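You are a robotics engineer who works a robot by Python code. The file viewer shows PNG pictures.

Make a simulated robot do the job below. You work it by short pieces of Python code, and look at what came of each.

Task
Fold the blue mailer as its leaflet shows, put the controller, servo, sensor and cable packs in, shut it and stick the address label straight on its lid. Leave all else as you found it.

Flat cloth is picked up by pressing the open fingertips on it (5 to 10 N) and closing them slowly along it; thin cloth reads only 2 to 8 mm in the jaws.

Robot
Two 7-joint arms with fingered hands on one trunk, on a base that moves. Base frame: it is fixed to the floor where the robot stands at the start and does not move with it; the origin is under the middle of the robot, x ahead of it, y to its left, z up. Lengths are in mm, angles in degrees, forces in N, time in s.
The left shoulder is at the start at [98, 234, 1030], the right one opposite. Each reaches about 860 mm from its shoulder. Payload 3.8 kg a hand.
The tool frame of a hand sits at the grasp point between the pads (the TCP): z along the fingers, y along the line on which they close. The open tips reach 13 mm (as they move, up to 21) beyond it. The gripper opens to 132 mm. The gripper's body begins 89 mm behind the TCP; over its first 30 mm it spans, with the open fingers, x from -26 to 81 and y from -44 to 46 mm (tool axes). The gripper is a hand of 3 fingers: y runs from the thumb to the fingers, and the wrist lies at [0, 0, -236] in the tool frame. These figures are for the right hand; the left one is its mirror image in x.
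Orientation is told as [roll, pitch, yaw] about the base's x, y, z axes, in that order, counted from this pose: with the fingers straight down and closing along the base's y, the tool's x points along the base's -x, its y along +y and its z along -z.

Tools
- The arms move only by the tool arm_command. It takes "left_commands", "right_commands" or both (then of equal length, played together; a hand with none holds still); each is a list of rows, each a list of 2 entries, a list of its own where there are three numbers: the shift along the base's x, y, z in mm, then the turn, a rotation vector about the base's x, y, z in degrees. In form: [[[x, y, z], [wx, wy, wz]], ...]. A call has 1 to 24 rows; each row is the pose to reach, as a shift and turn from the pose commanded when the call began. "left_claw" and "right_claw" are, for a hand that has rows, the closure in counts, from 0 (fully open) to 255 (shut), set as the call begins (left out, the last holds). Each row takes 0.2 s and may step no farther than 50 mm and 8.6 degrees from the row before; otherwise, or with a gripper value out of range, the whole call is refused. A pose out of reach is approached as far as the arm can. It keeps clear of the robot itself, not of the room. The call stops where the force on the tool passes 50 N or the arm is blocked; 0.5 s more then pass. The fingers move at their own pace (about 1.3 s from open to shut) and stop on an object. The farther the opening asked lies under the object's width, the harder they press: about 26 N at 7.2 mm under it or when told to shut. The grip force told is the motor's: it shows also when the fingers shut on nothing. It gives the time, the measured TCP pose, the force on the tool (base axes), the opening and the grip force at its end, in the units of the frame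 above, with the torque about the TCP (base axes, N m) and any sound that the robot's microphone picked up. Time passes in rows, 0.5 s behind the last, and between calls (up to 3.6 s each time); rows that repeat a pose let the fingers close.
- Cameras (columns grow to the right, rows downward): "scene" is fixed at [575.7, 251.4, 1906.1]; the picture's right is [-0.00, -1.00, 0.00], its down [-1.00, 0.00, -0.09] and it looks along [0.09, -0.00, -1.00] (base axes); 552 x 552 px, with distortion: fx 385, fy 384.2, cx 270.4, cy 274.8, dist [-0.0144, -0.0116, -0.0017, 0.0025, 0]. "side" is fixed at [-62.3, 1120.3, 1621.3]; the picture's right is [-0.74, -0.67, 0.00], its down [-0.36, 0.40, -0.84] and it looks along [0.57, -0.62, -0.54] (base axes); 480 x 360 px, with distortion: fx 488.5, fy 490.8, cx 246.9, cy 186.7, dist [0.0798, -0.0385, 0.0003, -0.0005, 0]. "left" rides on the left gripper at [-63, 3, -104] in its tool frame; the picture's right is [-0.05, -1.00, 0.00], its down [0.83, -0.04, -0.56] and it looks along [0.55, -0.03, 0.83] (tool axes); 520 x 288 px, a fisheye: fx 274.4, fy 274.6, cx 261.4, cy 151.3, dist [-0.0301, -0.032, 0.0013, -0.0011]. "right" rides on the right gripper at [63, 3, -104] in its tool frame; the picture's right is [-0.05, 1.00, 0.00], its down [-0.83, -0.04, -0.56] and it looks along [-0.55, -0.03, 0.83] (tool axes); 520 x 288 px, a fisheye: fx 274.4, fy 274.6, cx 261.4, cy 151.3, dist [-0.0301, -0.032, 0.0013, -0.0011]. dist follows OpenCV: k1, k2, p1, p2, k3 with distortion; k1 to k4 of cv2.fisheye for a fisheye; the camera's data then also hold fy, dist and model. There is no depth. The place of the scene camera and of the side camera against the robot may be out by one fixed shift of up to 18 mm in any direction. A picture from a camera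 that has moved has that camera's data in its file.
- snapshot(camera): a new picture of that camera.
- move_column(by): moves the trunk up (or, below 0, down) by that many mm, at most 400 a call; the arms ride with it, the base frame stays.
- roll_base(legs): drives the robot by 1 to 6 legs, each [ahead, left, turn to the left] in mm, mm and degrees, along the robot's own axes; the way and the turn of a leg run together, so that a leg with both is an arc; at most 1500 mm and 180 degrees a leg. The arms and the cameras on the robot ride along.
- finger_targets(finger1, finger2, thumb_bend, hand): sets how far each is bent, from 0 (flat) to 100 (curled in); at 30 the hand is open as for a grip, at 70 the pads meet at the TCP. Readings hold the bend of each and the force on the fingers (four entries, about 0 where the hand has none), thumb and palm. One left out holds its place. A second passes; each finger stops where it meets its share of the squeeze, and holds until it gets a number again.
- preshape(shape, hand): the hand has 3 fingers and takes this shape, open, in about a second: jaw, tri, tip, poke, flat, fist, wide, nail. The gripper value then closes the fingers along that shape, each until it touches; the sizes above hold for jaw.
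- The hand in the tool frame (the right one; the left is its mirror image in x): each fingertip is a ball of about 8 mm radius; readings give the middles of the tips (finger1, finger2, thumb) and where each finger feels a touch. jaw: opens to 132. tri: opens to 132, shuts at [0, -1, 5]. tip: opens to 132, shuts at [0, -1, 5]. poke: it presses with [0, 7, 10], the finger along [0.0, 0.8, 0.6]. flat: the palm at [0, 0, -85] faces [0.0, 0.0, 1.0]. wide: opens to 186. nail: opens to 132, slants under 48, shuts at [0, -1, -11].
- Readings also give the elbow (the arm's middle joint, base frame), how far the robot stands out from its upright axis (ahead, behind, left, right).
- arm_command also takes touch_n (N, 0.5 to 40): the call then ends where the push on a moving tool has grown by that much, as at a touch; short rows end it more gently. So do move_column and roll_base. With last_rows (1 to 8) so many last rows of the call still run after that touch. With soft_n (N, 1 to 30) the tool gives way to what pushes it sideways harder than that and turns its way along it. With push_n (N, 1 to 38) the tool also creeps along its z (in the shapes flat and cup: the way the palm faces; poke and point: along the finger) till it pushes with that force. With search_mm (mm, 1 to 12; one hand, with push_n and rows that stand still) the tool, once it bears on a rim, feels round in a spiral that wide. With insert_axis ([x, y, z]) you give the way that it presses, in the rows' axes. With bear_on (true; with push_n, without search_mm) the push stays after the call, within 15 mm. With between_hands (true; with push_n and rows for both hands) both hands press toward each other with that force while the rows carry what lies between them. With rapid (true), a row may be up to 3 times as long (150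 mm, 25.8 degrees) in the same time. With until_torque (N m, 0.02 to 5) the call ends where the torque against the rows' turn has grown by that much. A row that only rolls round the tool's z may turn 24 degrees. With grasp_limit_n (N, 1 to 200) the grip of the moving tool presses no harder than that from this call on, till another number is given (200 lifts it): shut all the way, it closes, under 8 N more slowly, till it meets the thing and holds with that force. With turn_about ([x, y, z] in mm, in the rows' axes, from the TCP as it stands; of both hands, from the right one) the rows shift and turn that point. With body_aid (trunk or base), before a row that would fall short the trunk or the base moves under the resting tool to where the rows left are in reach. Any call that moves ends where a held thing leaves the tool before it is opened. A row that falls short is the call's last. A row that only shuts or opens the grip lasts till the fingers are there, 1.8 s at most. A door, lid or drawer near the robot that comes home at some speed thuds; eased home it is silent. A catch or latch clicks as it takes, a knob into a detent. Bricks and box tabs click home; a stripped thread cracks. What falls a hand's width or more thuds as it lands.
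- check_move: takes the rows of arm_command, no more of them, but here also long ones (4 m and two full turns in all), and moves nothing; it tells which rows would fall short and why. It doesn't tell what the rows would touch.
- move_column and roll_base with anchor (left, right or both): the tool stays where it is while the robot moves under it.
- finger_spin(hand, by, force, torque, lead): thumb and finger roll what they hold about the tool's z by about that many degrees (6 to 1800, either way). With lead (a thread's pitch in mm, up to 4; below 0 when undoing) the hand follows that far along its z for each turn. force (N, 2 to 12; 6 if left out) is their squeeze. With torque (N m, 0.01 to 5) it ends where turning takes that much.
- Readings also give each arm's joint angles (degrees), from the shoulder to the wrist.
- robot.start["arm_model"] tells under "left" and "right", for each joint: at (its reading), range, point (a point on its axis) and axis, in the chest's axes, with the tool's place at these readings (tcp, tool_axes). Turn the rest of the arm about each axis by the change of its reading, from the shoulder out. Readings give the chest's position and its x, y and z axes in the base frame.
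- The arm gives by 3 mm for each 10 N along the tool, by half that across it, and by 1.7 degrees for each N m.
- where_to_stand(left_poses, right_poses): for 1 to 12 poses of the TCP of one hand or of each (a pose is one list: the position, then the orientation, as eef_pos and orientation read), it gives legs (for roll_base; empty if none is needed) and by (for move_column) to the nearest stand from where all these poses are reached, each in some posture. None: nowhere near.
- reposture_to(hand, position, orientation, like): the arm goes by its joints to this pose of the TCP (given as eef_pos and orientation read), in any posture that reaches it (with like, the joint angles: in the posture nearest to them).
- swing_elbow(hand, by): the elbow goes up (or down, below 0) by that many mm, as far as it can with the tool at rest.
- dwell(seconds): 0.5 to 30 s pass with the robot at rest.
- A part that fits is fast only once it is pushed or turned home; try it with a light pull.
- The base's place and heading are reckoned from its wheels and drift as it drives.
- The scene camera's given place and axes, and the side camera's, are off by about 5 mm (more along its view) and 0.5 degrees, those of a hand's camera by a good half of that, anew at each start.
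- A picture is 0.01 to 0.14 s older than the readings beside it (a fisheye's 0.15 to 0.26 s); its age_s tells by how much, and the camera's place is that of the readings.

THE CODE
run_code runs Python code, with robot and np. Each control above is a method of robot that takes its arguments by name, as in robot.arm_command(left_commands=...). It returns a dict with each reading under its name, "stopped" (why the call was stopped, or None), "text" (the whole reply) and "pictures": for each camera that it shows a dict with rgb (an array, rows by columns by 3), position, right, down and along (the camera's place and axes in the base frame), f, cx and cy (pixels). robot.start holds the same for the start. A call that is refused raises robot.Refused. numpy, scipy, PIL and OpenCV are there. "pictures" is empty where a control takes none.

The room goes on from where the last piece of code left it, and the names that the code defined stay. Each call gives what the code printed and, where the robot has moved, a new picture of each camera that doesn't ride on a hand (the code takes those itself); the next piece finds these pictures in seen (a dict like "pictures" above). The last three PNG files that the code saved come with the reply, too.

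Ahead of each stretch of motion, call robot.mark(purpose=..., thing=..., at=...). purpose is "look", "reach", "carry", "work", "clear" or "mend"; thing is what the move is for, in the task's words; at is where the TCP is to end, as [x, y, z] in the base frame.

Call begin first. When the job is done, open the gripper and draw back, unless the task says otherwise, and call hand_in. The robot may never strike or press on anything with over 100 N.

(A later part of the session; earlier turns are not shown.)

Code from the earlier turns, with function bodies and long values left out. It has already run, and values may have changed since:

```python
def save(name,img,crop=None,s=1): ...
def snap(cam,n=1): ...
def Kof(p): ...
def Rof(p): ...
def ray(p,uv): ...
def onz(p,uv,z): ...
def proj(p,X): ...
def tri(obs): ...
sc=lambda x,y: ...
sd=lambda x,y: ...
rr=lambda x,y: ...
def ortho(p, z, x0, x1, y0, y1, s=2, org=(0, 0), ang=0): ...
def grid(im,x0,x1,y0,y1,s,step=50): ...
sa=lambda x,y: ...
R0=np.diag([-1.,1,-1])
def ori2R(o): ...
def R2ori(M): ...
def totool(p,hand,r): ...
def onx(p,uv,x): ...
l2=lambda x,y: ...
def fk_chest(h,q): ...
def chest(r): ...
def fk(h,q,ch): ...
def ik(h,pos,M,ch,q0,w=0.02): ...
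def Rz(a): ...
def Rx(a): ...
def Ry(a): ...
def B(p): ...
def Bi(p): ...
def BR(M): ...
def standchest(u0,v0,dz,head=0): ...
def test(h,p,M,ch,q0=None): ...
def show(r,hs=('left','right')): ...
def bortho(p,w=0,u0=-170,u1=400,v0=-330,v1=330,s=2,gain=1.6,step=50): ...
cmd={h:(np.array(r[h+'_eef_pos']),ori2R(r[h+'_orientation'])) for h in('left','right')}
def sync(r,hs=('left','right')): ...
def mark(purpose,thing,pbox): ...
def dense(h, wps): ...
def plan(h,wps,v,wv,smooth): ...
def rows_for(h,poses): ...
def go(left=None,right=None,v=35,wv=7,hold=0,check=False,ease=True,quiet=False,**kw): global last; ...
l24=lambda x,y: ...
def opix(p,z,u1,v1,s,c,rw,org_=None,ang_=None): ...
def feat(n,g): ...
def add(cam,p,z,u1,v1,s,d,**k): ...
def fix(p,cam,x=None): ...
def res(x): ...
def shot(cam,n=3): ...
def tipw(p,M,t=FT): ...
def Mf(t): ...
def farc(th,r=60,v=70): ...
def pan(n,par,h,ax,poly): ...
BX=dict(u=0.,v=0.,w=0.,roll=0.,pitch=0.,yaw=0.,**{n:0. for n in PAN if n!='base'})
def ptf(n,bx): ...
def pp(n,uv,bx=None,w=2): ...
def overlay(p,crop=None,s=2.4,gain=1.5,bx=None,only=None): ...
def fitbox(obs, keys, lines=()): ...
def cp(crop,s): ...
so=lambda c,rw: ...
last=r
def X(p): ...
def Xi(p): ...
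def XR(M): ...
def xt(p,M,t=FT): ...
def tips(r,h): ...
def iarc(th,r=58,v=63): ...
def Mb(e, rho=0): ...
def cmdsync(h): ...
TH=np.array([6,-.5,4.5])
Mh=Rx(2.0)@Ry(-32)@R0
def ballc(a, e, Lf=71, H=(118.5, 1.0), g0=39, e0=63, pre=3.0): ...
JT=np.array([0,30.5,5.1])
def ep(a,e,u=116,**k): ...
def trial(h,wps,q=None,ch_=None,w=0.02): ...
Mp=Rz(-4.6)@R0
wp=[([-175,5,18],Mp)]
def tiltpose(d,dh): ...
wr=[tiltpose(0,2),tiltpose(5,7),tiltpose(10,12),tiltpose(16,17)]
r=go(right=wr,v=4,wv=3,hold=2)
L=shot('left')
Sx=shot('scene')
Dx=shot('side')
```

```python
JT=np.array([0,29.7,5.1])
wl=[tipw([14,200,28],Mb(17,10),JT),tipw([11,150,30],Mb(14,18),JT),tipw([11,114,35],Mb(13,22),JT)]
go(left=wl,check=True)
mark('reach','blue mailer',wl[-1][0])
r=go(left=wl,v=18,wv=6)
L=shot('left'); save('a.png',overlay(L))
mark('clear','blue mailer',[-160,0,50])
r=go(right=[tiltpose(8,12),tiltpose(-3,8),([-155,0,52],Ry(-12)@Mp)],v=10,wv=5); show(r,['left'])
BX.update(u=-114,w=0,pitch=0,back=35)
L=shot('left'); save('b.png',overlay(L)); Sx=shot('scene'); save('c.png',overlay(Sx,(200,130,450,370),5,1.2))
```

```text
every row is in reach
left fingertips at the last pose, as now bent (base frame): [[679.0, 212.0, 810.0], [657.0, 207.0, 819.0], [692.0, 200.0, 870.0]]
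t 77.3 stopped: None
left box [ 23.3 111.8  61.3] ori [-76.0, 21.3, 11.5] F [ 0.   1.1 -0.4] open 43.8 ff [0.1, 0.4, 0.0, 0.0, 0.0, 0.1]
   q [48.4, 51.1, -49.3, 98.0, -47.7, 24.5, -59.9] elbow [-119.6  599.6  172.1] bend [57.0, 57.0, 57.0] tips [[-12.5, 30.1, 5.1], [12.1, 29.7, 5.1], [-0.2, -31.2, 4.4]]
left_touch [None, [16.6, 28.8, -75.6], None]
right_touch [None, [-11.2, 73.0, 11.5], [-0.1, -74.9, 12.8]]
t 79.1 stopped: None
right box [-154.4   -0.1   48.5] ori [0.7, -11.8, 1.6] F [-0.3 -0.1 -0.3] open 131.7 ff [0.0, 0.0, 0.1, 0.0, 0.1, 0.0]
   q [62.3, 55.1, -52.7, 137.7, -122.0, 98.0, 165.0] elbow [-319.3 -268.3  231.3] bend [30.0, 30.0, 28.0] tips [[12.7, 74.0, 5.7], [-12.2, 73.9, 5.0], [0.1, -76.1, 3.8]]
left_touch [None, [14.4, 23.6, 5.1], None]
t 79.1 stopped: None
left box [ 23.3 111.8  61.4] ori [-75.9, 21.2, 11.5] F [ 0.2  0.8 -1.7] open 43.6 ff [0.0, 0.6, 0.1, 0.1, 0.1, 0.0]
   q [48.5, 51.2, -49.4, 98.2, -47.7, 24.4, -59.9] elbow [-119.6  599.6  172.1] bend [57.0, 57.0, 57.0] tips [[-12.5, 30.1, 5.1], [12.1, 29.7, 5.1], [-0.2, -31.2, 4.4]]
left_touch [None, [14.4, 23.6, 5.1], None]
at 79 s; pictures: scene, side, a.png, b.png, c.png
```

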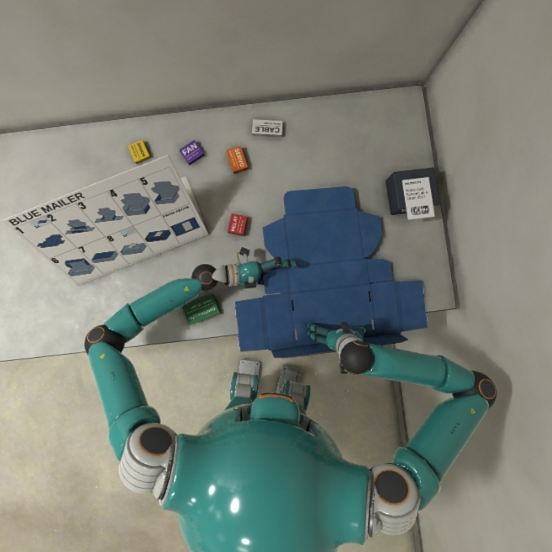

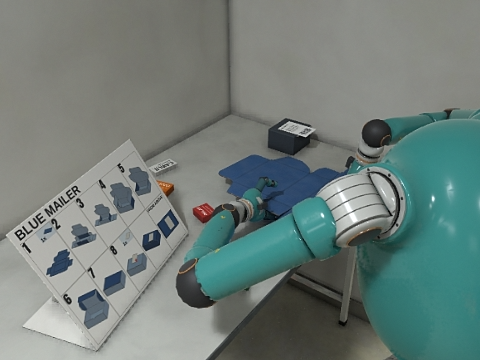

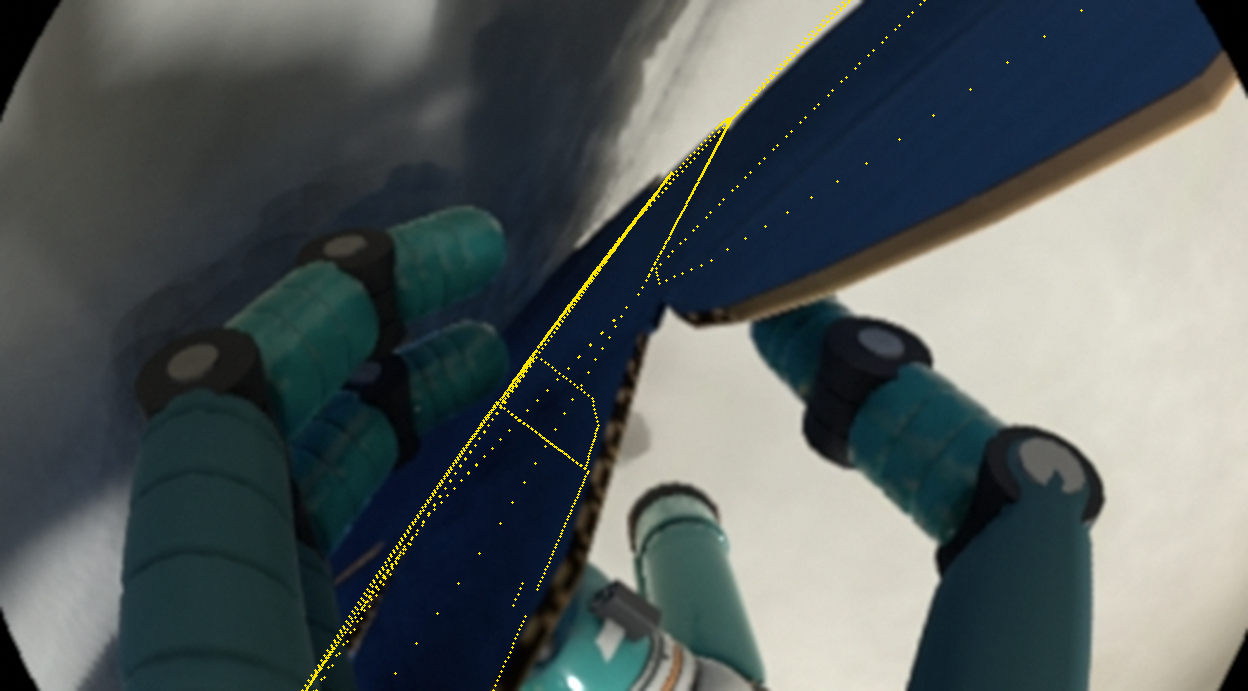

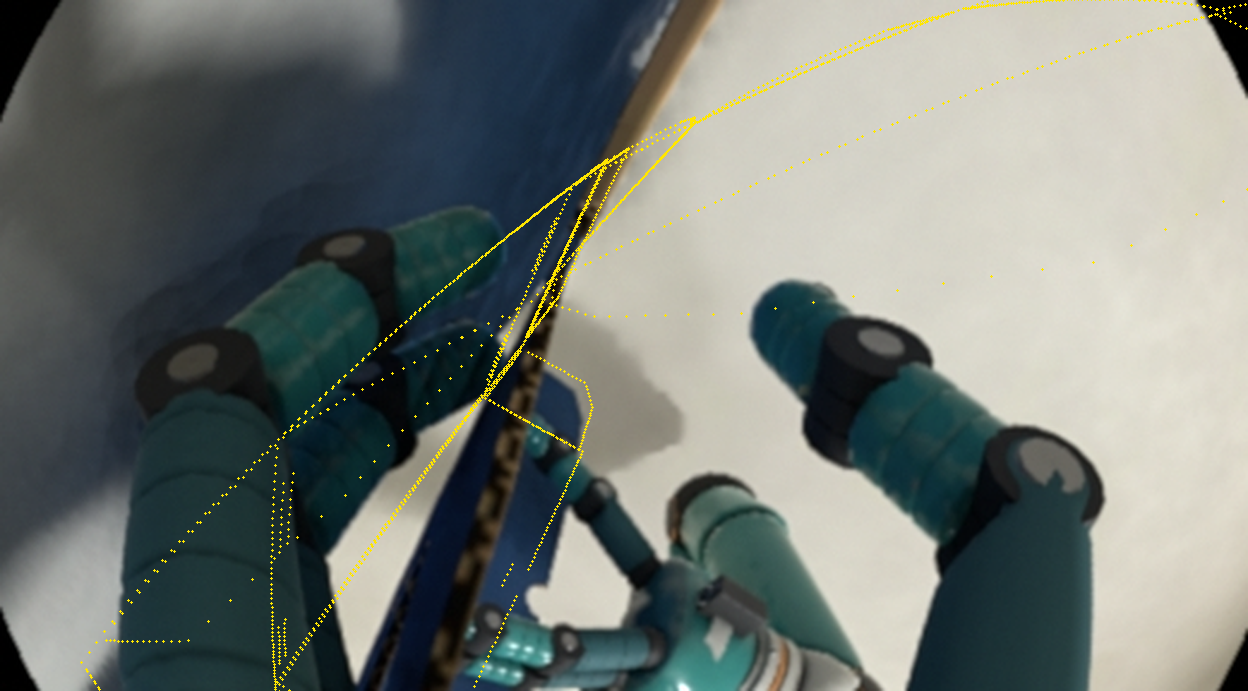

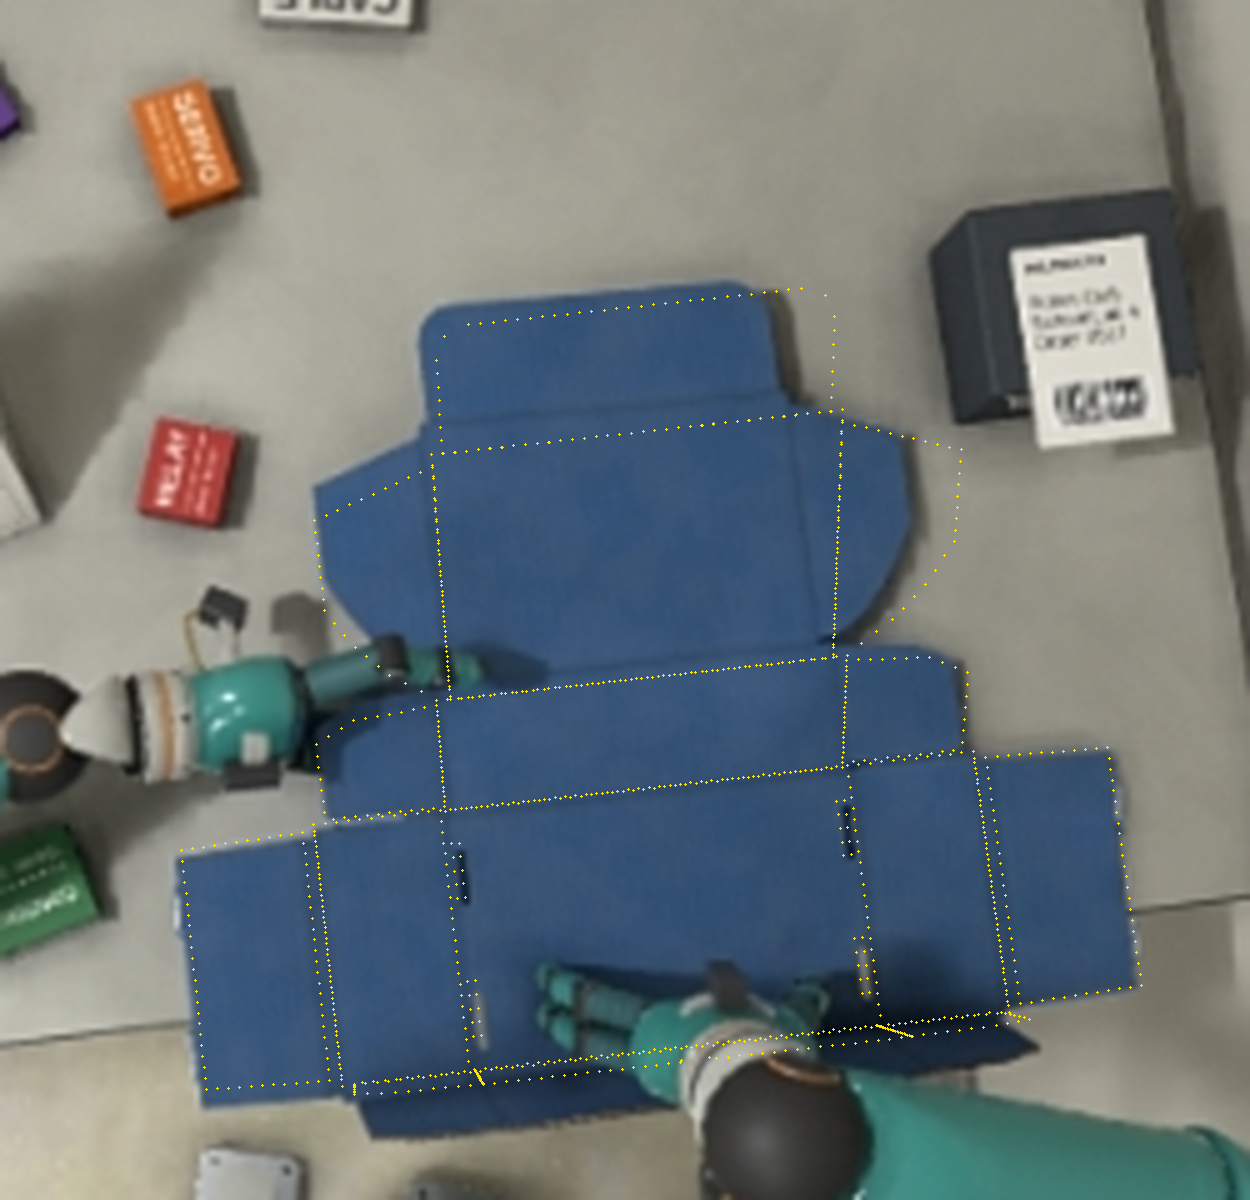

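```python
def Mb(e,rho=0): return Rx(-(90-e))@R0@Rz(rho)
F2=np.array([12.1,29.7,5.1]); F1=np.array([-12.3,30.1,5.1])
tl=Bi(np.array(last['left_fingertips'])@ori2R(last['left_orientation']).T+last['left_eef_pos']); print(tl)
wl=[tipw([tl[1][0]+5,114,31],Mb(16,14),F2)]
Mh=Rx(2.2)@Ry(-32)@R0
wr=[([-122,-12,55],Ry(-22)@R0),tipw([-108,-15,34],Mh,TH)]
go(left=wl,right=wr,check=True)
mark('reach','blue mailer',wr[-1][0])
r=go(left=wl,right=wr,v=15,wv=5)
Sx=shot('scene'); BX.update(u=-120,v=0,w=6,pitch=-12,back=0,lid=-10,roll=3); save('c.png',overlay(Sx,(200,130,450,370),5,1.2))
L=shot('left'); save('b.png',overlay(L))
```

```text
[[ 23.7 114.3  28.5]
 [  1.  112.1  37.8]
 [ 35.1 101.   88.5]]
every row is in reach
left fingertips at the last pose, as now bent (base frame): [[687.0, 210.0, 816.0], [664.0, 209.0, 810.0], [662.0, 193.0, 870.0]]
right fingertips at the last pose, as now bent (base frame): [[551.0, 142.0, 810.0], [572.0, 144.0, 823.0], [577.0, -6.0, 812.0]]
t 81.3 stopped: None
left box [ 11.4 109.9  63.5] ori [-73.5, -13.5, 2.1] F [ 0.2  0.5 -1.1] open 43.6 ff [0.3, 0.3, 0.0, 0.0, 0.0, 0.0]
   q [48.4, 51.6, -48.9, 101.9, -60.9, 23.8, -82.2] elbow [-118.4  602.8  175.8] bend [56.0, 57.0, 57.0] tips [[-12.1, 30.5, 6.5], [12.1, 29.7, 5.1], [-0.2, -31.2, 4.4]]
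right box [-104.6  -14.4   38.5] ori [2.2, -31.7, 5.5] F [ 0.   0.9 -0.3] open 131.7 ff [0.2, 0.1, 0.1, 0.0, 0.0, 0.0]
   q [52.2, 59.1, -52.6, 139.3, -147.0, 83.3, 157.2] elbow [-369.1 -284.3  212.4] bend [30.0, 30.0, 28.0] tips [[12.7, 74.0, 5.7], [-12.2, 73.9, 5.0], [0.1, -76.1, 3.8]]
left_touch [[-12.4, 22.8, 3.9], [10.2, 27.5, -71.7], None]
at 81 s; pictures: scene, side, c.png, b.png
```

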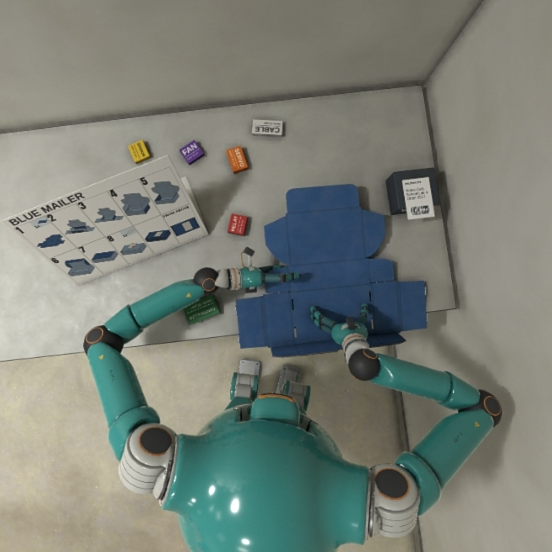

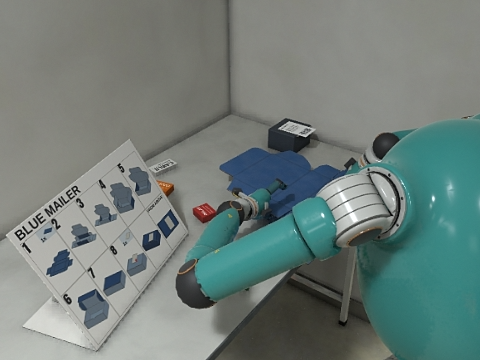

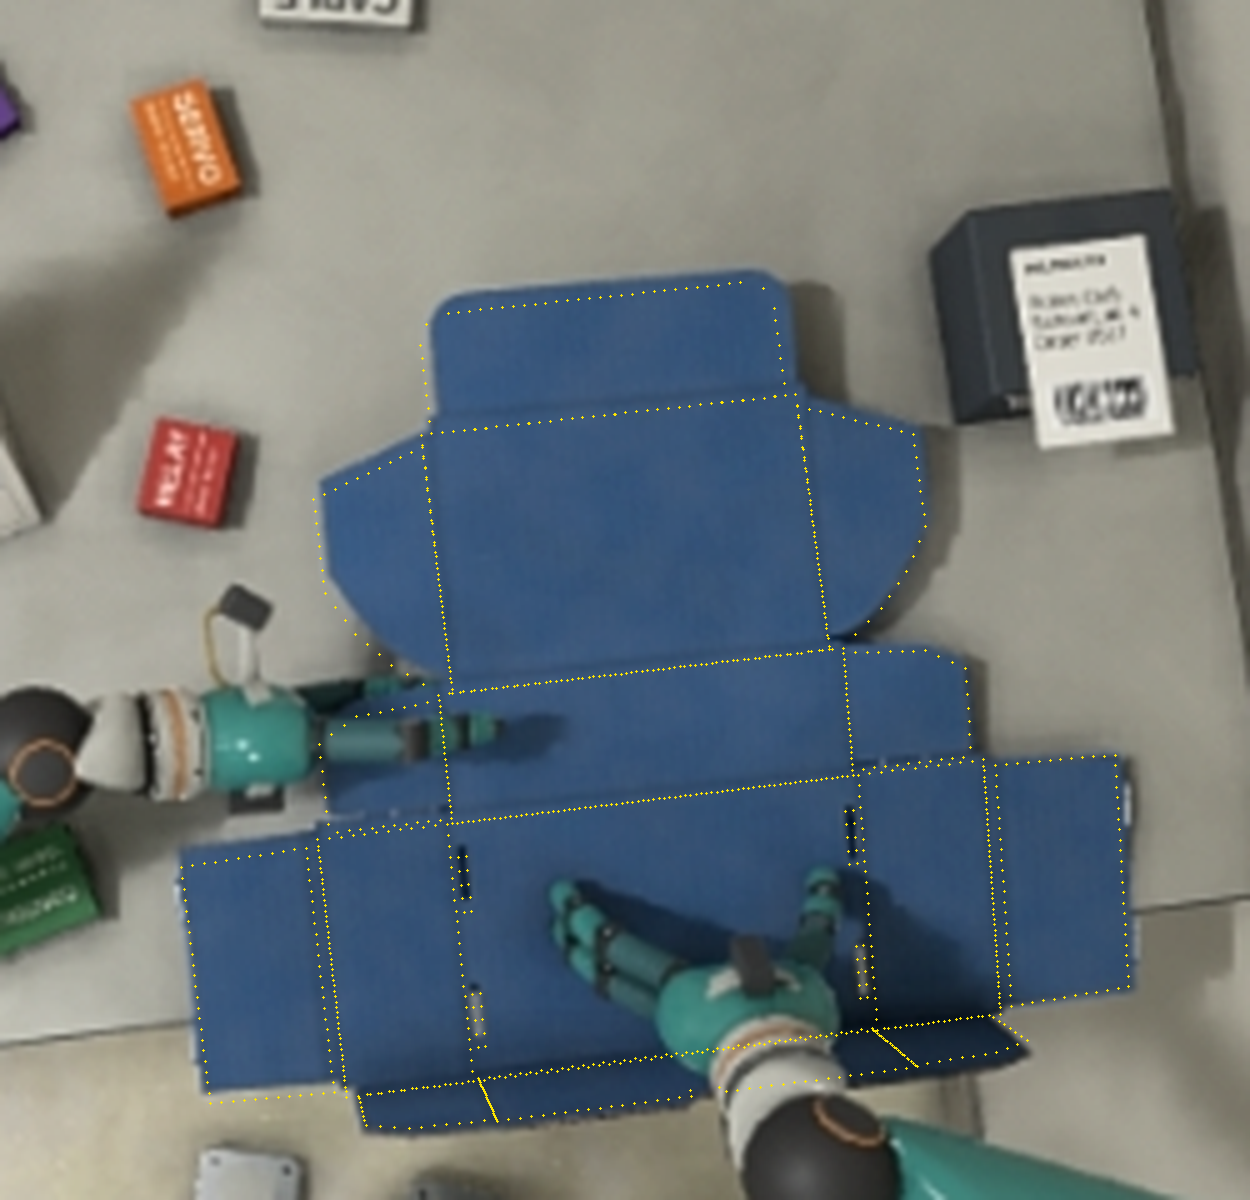

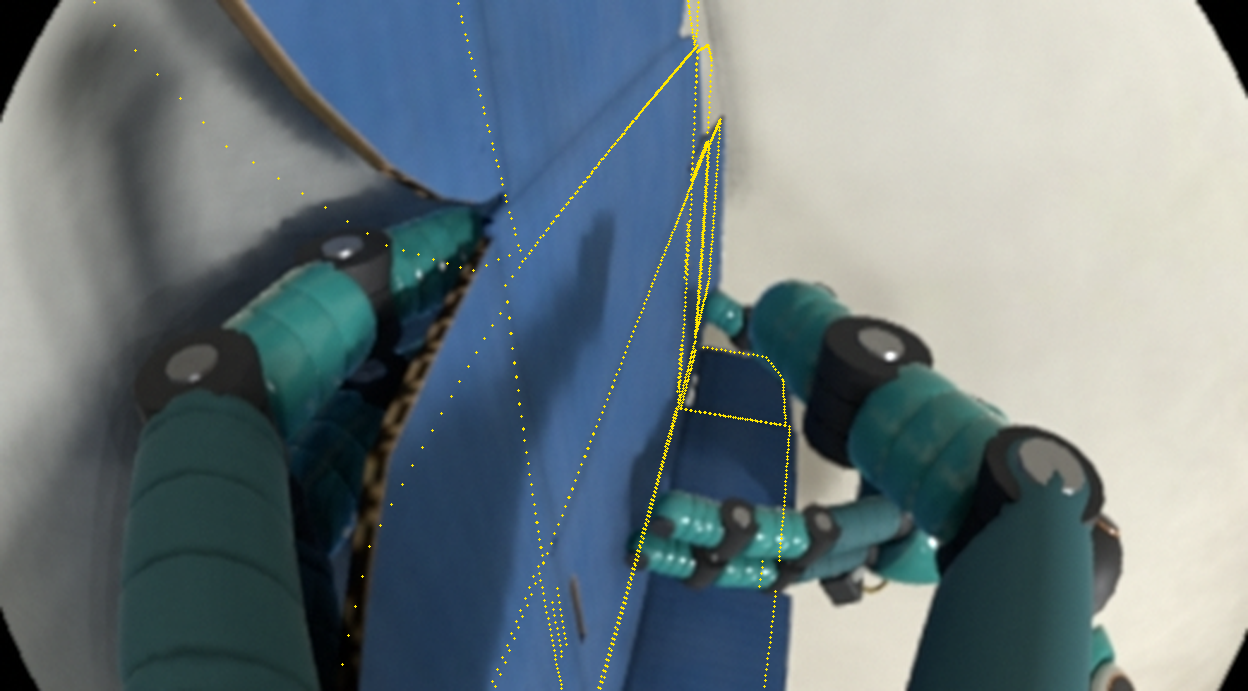

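```python
wr=[tipw([-102,-12,18],Mh,TH),tipw([-102,-12,-2.5],Mh,TH)]
mark('work','blue mailer',wr[-1][0])
r=go(right=wr,v=5,hold=2); show(r,['left'])
Sx=shot('scene'); BX.update(u=-114,v=0,w=0,pitch=0,back=45,lid=-4,roll=0); save('c.png',overlay(Sx,(200,130,450,370),5,1.2))
L=shot('left'); save('b.png',overlay(L))
```

```text
t 84.0 stopped: None
right box [-98.5 -10.2  17.3] ori [2.7, -32.8, 5.2] F [-3.6 -5.1 34.7] open 131.8 ff [17.7, 0.0, 0.0, 0.0, 16.9, 0.0]
   q [49.4, 57.2, -53.8, 136.3, -151.8, 80.2, 156.1] elbow [-374.7 -278.6  198.3] bend [29.0, 30.0, 29.0] tips [[12.0, 74.2, 4.8], [-12.2, 73.9, 5.0], [0.2, -76.9, 3.6]]
left_touch [None, [13.7, 28.1, 4.1], None]
right_touch [[16.1, 81.2, 10.6], None, [4.4, -85.2, 10.0]]
t 84.0 stopped: None
left box [  9.9 111.   59.5] ori [-73.5, -13.6, 2.1] F [ 1.6  1.5 -8.7] open 43.8 ff [0.1, 7.8, 0.0, 0.0, 0.1, 0.0]
   q [48.1, 51.4, -48.8, 101.5, -60.8, 24.0, -82.6] elbow [-119.8  600.8  175. ] bend [59.0, 55.0, 57.0] tips [[-12.0, 26.0, 4.9], [11.8, 33.3, 6.4], [-0.2, -31.2, 4.4]]
left_touch [None, [13.7, 28.1, 4.1], None]
right_touch [[16.1, 81.2, 10.6], None, [4.4, -85.2, 10.0]]
at 85 s; pictures: scene, side, c.png, b.png
```

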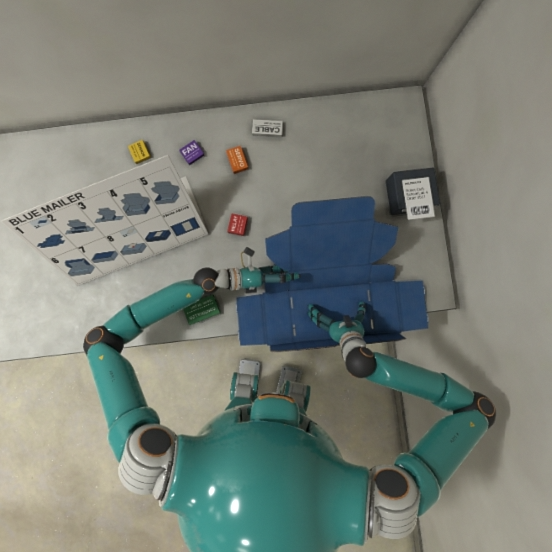

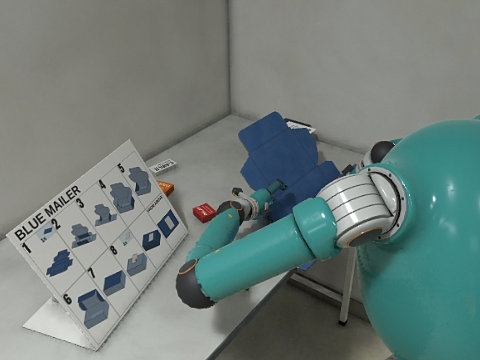

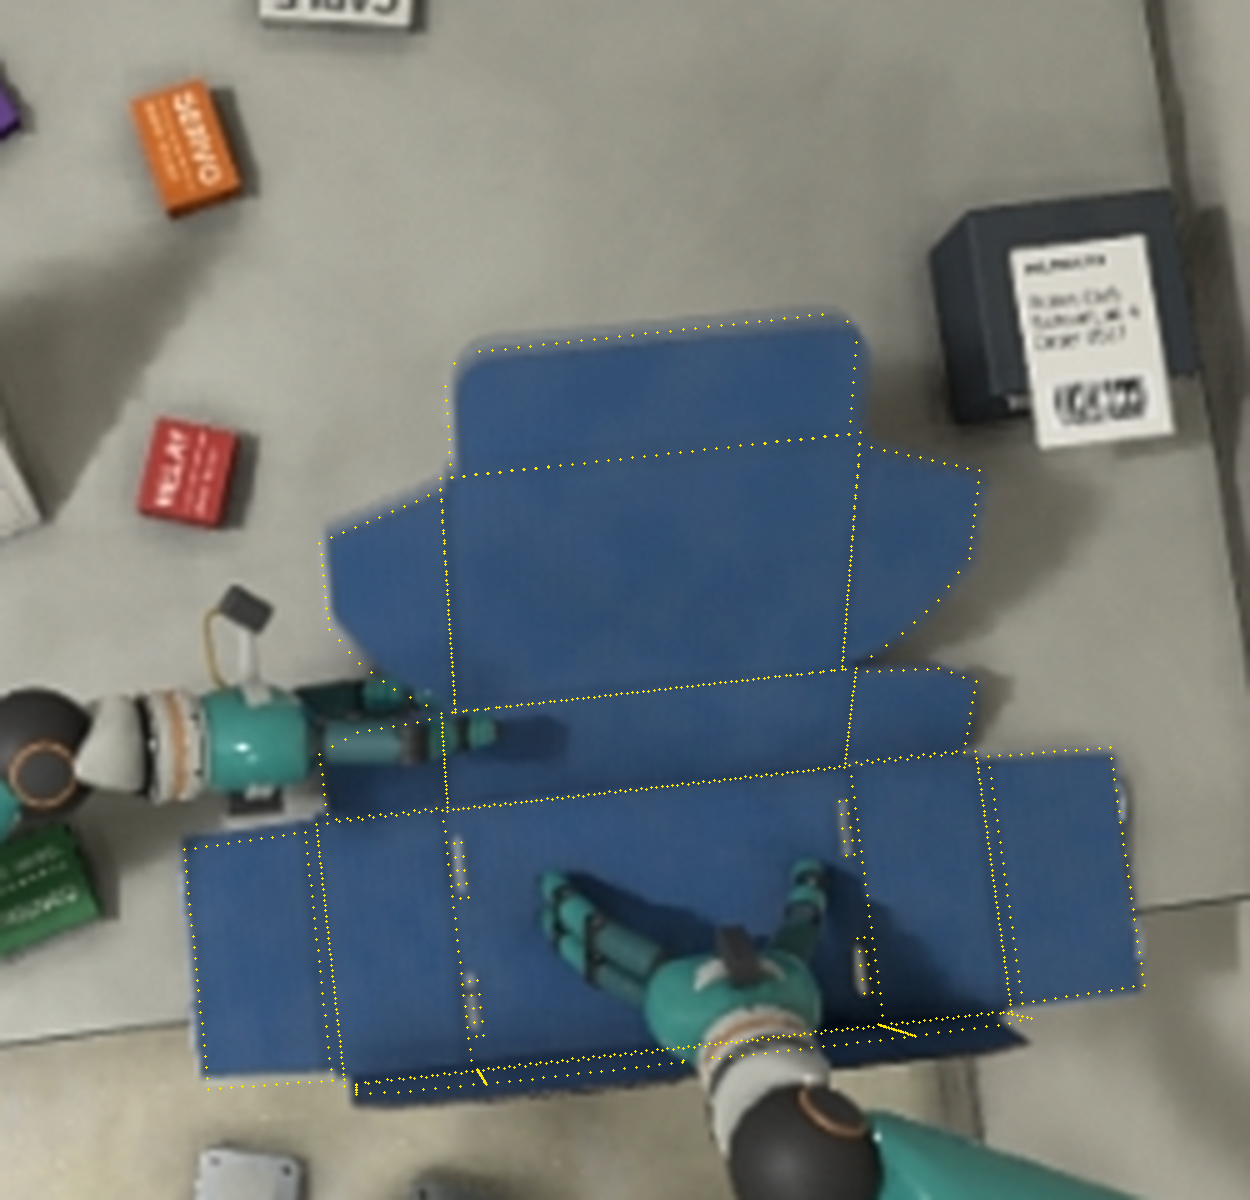

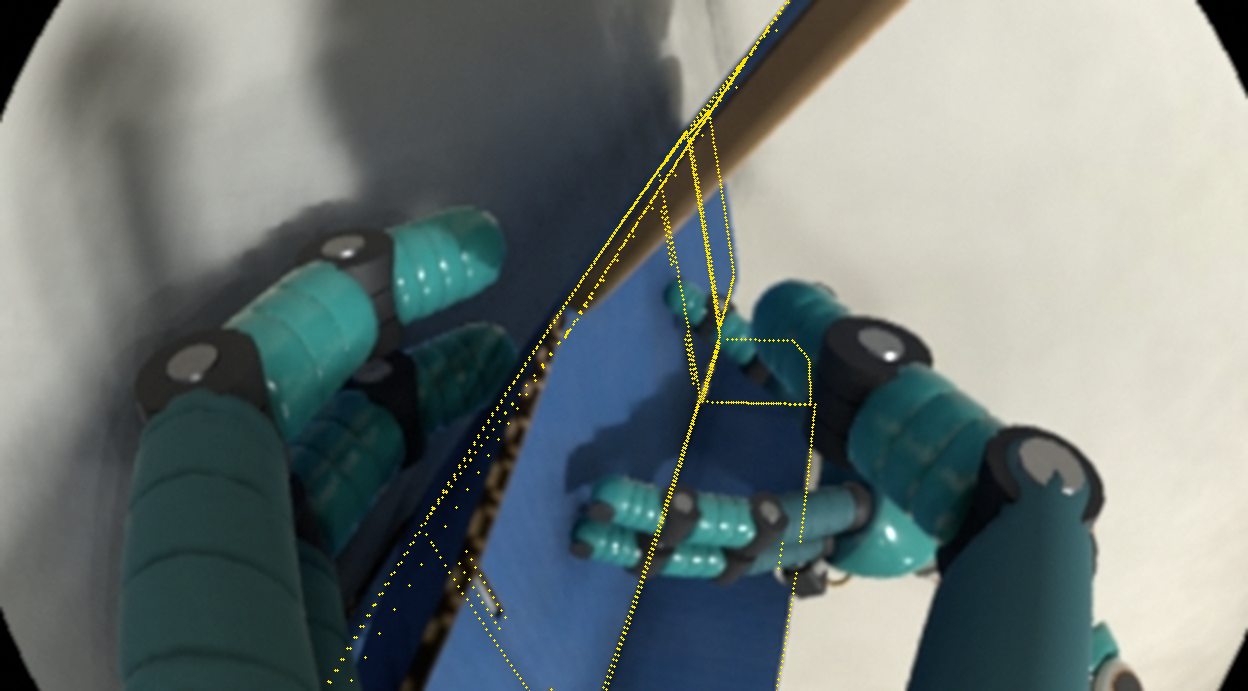

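```python
BX.update(u=-113,v=0.5,yaw=-0.6)
def barc(th,r=52,v=111,e=13,lag=30,off=9.5):
    a=np.radians(th); c=[77+r*np.cos(a)+off*np.sin(a),v,.5+r*np.sin(a)-off*np.cos(a)]
    return xt(c,Mb(e,th-lag),F2)
print(Bi(cmd['left'][0]),barc(46,52,113,16,32)[0])
wl=[barc(55,52,113,15,31)]+[barc(t,53,112) for t in(70,85,100,112,122,130)]
go(left=wl,check=True)
mark('work','blue mailer',wl[-1][0])
r=go(left=wl,v=9,wv=6,hold=2); show(r,['right'])
BX.update(back=127,lid=0)
L=shot('left'); save('b.png',overlay(L)); Dx=shot('side'); save('c.png',overlay(Dx,(170,100,380,290),5,1.2))
```

```text
[ 10.6 110.2  62.9] [ 12.6 108.3  63.2]
every row is in reach
left fingertips at the last pose, as now bent (base frame): [[593.0, 194.0, 850.0], [595.0, 199.0, 827.0], [535.0, 194.0, 828.0]]
t 88.8 stopped: None
left box [-89.2 114.5  57.4] ori [38.8, -73.5, -123.9] F [4.9 0.2 1.9] open 43.7 ff [0.0, 4.8, 0.1, 0.1, 0.0, 0.1]
   q [32.5, 48.7, -44.2, 117.9, -87.8, 20.0, -151.9] elbow [-185.4  627.5  133. ] bend [57.0, 57.0, 57.0] tips [[-12.2, 29.6, 5.5], [12.4, 29.5, 5.2], [-0.2, -31.2, 4.4]]
left_touch [None, [14.5, 24.7, 6.0], None]
right_touch [[15.8, 82.5, 9.6], None, [4.6, -83.8, 9.0]]
t 88.8 stopped: None
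right box [-98.5 -10.6  17.3] ori [2.5, -32.8, 5.2] F [-4.2 -6.  33.3] open 131.8 ff [16.9, 0.1, 0.0, 0.0, 16.5, 0.0]
   q [49.5, 57.1, -53.9, 136.3, -151.9, 80.4, 156.2] elbow [-374.9 -276.2  200.2] bend [29.0, 30.0, 29.0] tips [[12.0, 74.2, 4.8], [-12.2, 73.9, 5.0], [0.8, -76.2, 3.8]]
left_touch [None, [14.5, 24.7, 6.0], None]
right_touch [[15.8, 82.5, 9.6], None, [4.6, -83.8, 9.0]]
at 89 s; pictures: scene, side, b.png, c.png
```

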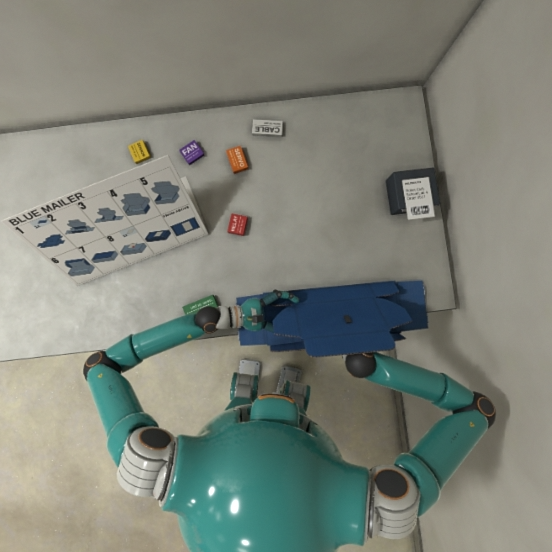

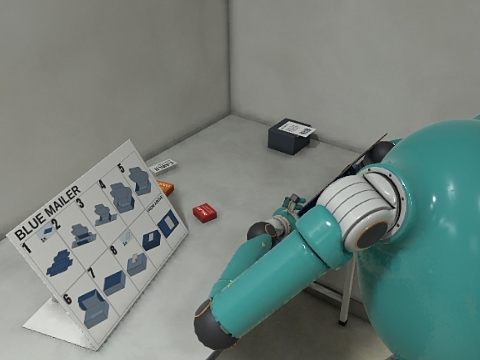

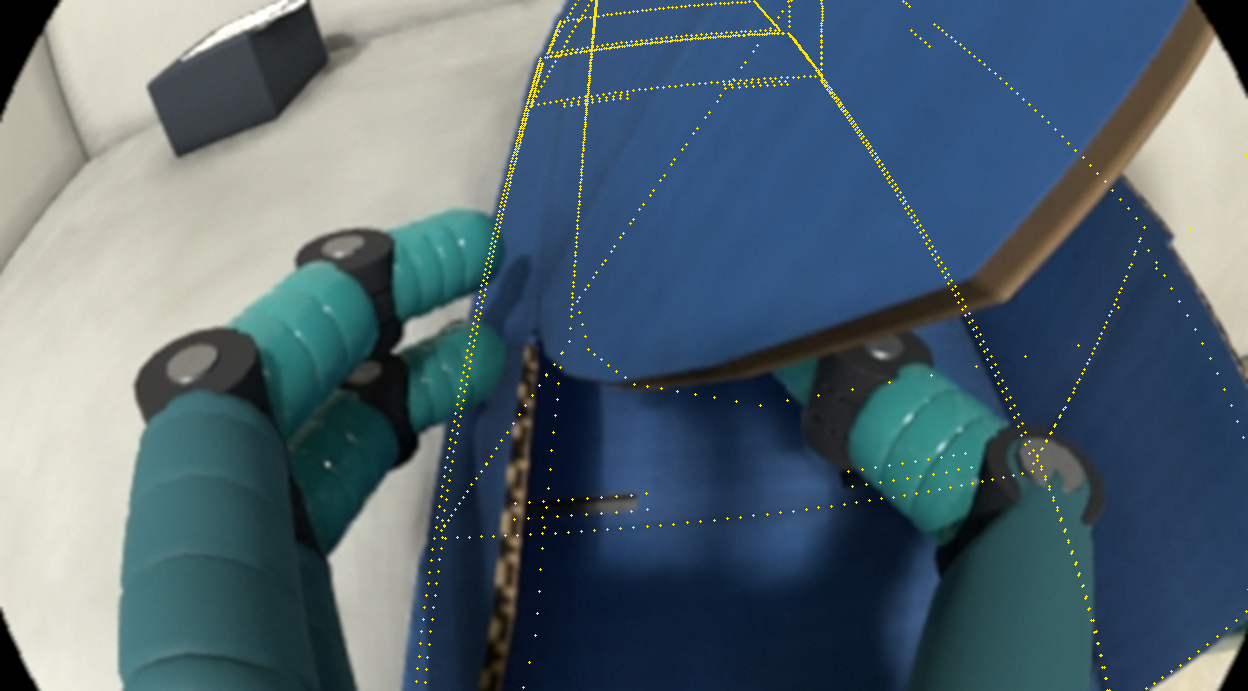

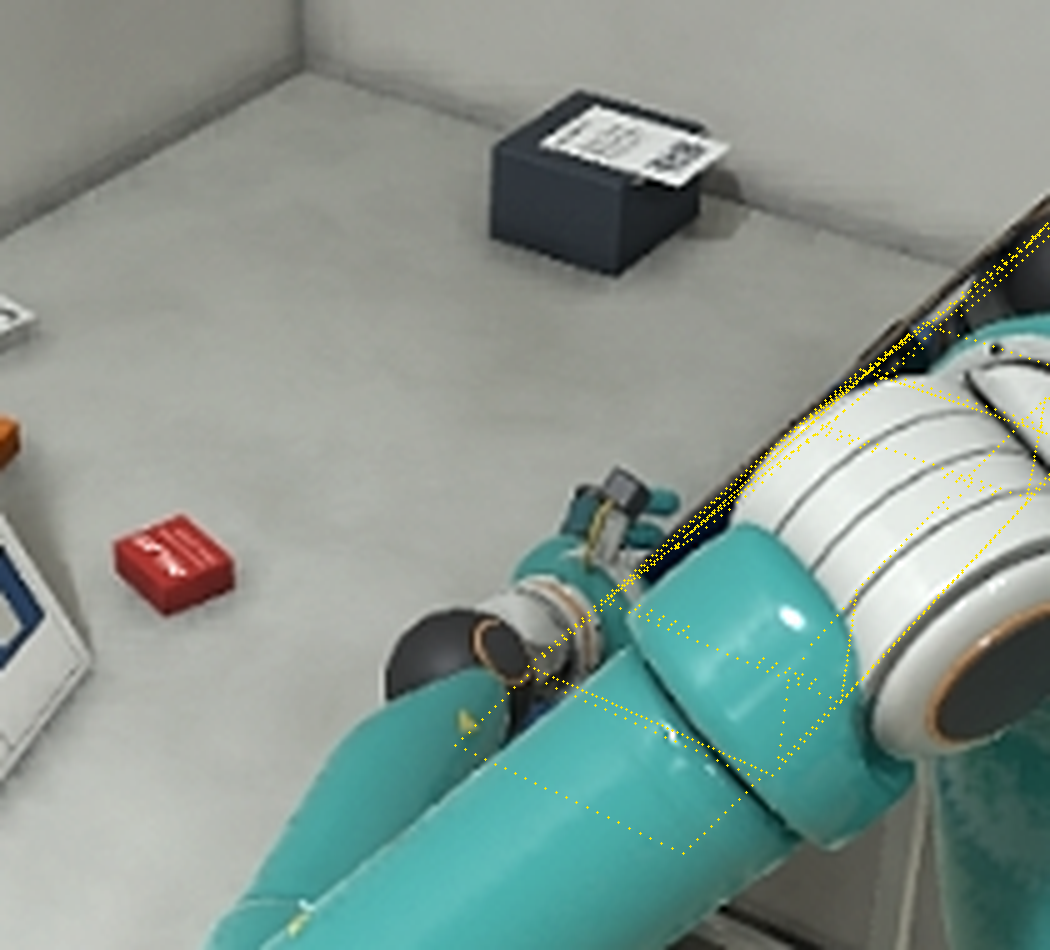

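```python
fitbox([(L,'base',(24.5,114.3),l24(636,503)),(L,'back',(149,118),l24(541,345)),(L,'front',(-151.6,118),l24(1168,237))],['u','v','back','front'],[(L,'base',(77,121),(77,196),l24(410,620))])
print(tips(last,'left'))
BX['u']=-113;BX['v']=0.5
```

```text
{'u': -110.4, 'v': 0.3, 'back': 126.0, 'front': 80.1} res [-0.3 -0.5 -0.4  2.3  0.3 -2.5  1.1]
[[ 46.9 105.4  73.1]
 [ 51.3 111.1  49.6]
 [-10.7 111.2  51.1]]
at 89 s; pictures: none, as the robot has not moved
```

```python
BX.update(u=-111,v=0.5)
wl=[barc(134,53,112),barc(135,53,112)]
mark('work','blue mailer',wl[-1][0])
r=go(left=wl,v=4,wv=4,hold=2)
BX.update(back=132); La=shot('left'); a=overlay(La)
wl=[barc(t,54,112,lag=l) for t,l in((120,26),(105,22),(90,18),(76,14))]
mark('clear','blue mailer',wl[-1][0])
r=go(left=wl,v=11,wv=6,hold=2)
BX.update(back=88); L=shot('left'); save('b.png',np.vstack([a,overlay(L)])); Dx=shot('side'); save('c.png',overlay(Dx,(170,80,380,290),5,1.2))
Sx=shot('scene'); save('a.png',overlay(Sx,(200,230,450,390),5,1.2))
```

```text
t 89.7 stopped: None
left box [-93.3 115.1  53.8] ori [50.9, -70.0, -136.2] F [ 4.8 -0.2  3.9] open 44.1 ff [0.1, 6.1, 0.1, 0.1, 0.0, 0.0]
   q [31.3, 48.1, -43.8, 117.6, -86.8, 19.9, -159.1] elbow [-190.7  625.1  129.5] bend [57.0, 56.0, 57.0] tips [[-12.2, 29.6, 5.5], [12.6, 30.8, 5.5], [-0.2, -31.2, 4.4]]
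left_touch [None, [13.2, 25.3, 6.2], None]
right_touch [[16.0, 81.0, 10.6], None, [4.3, -83.7, 9.7]]
t 92.7 stopped: None
left box [-31.2 110.8  75.9] ori [-63.5, -59.7, -17.5] F [0.3 0.7 0.1] open 43.3 ff [0.1, 0.1, 0.1, 0.0, 0.0, 0.1]
   q [39.6, 49.1, -41.8, 109.8, -72.8, 24.8, -122.8] elbow [-150.4  613.4  149.2] bend [57.0, 57.0, 57.0] tips [[-12.2, 29.6, 5.5], [12.4, 29.5, 4.8], [-0.2, -31.2, 4.4]]
right_touch [[15.7, 81.3, 10.9], None, [5.9, -84.3, 10.6]]
at 93 s; pictures: scene, side, b.png, c.png, a.png
```

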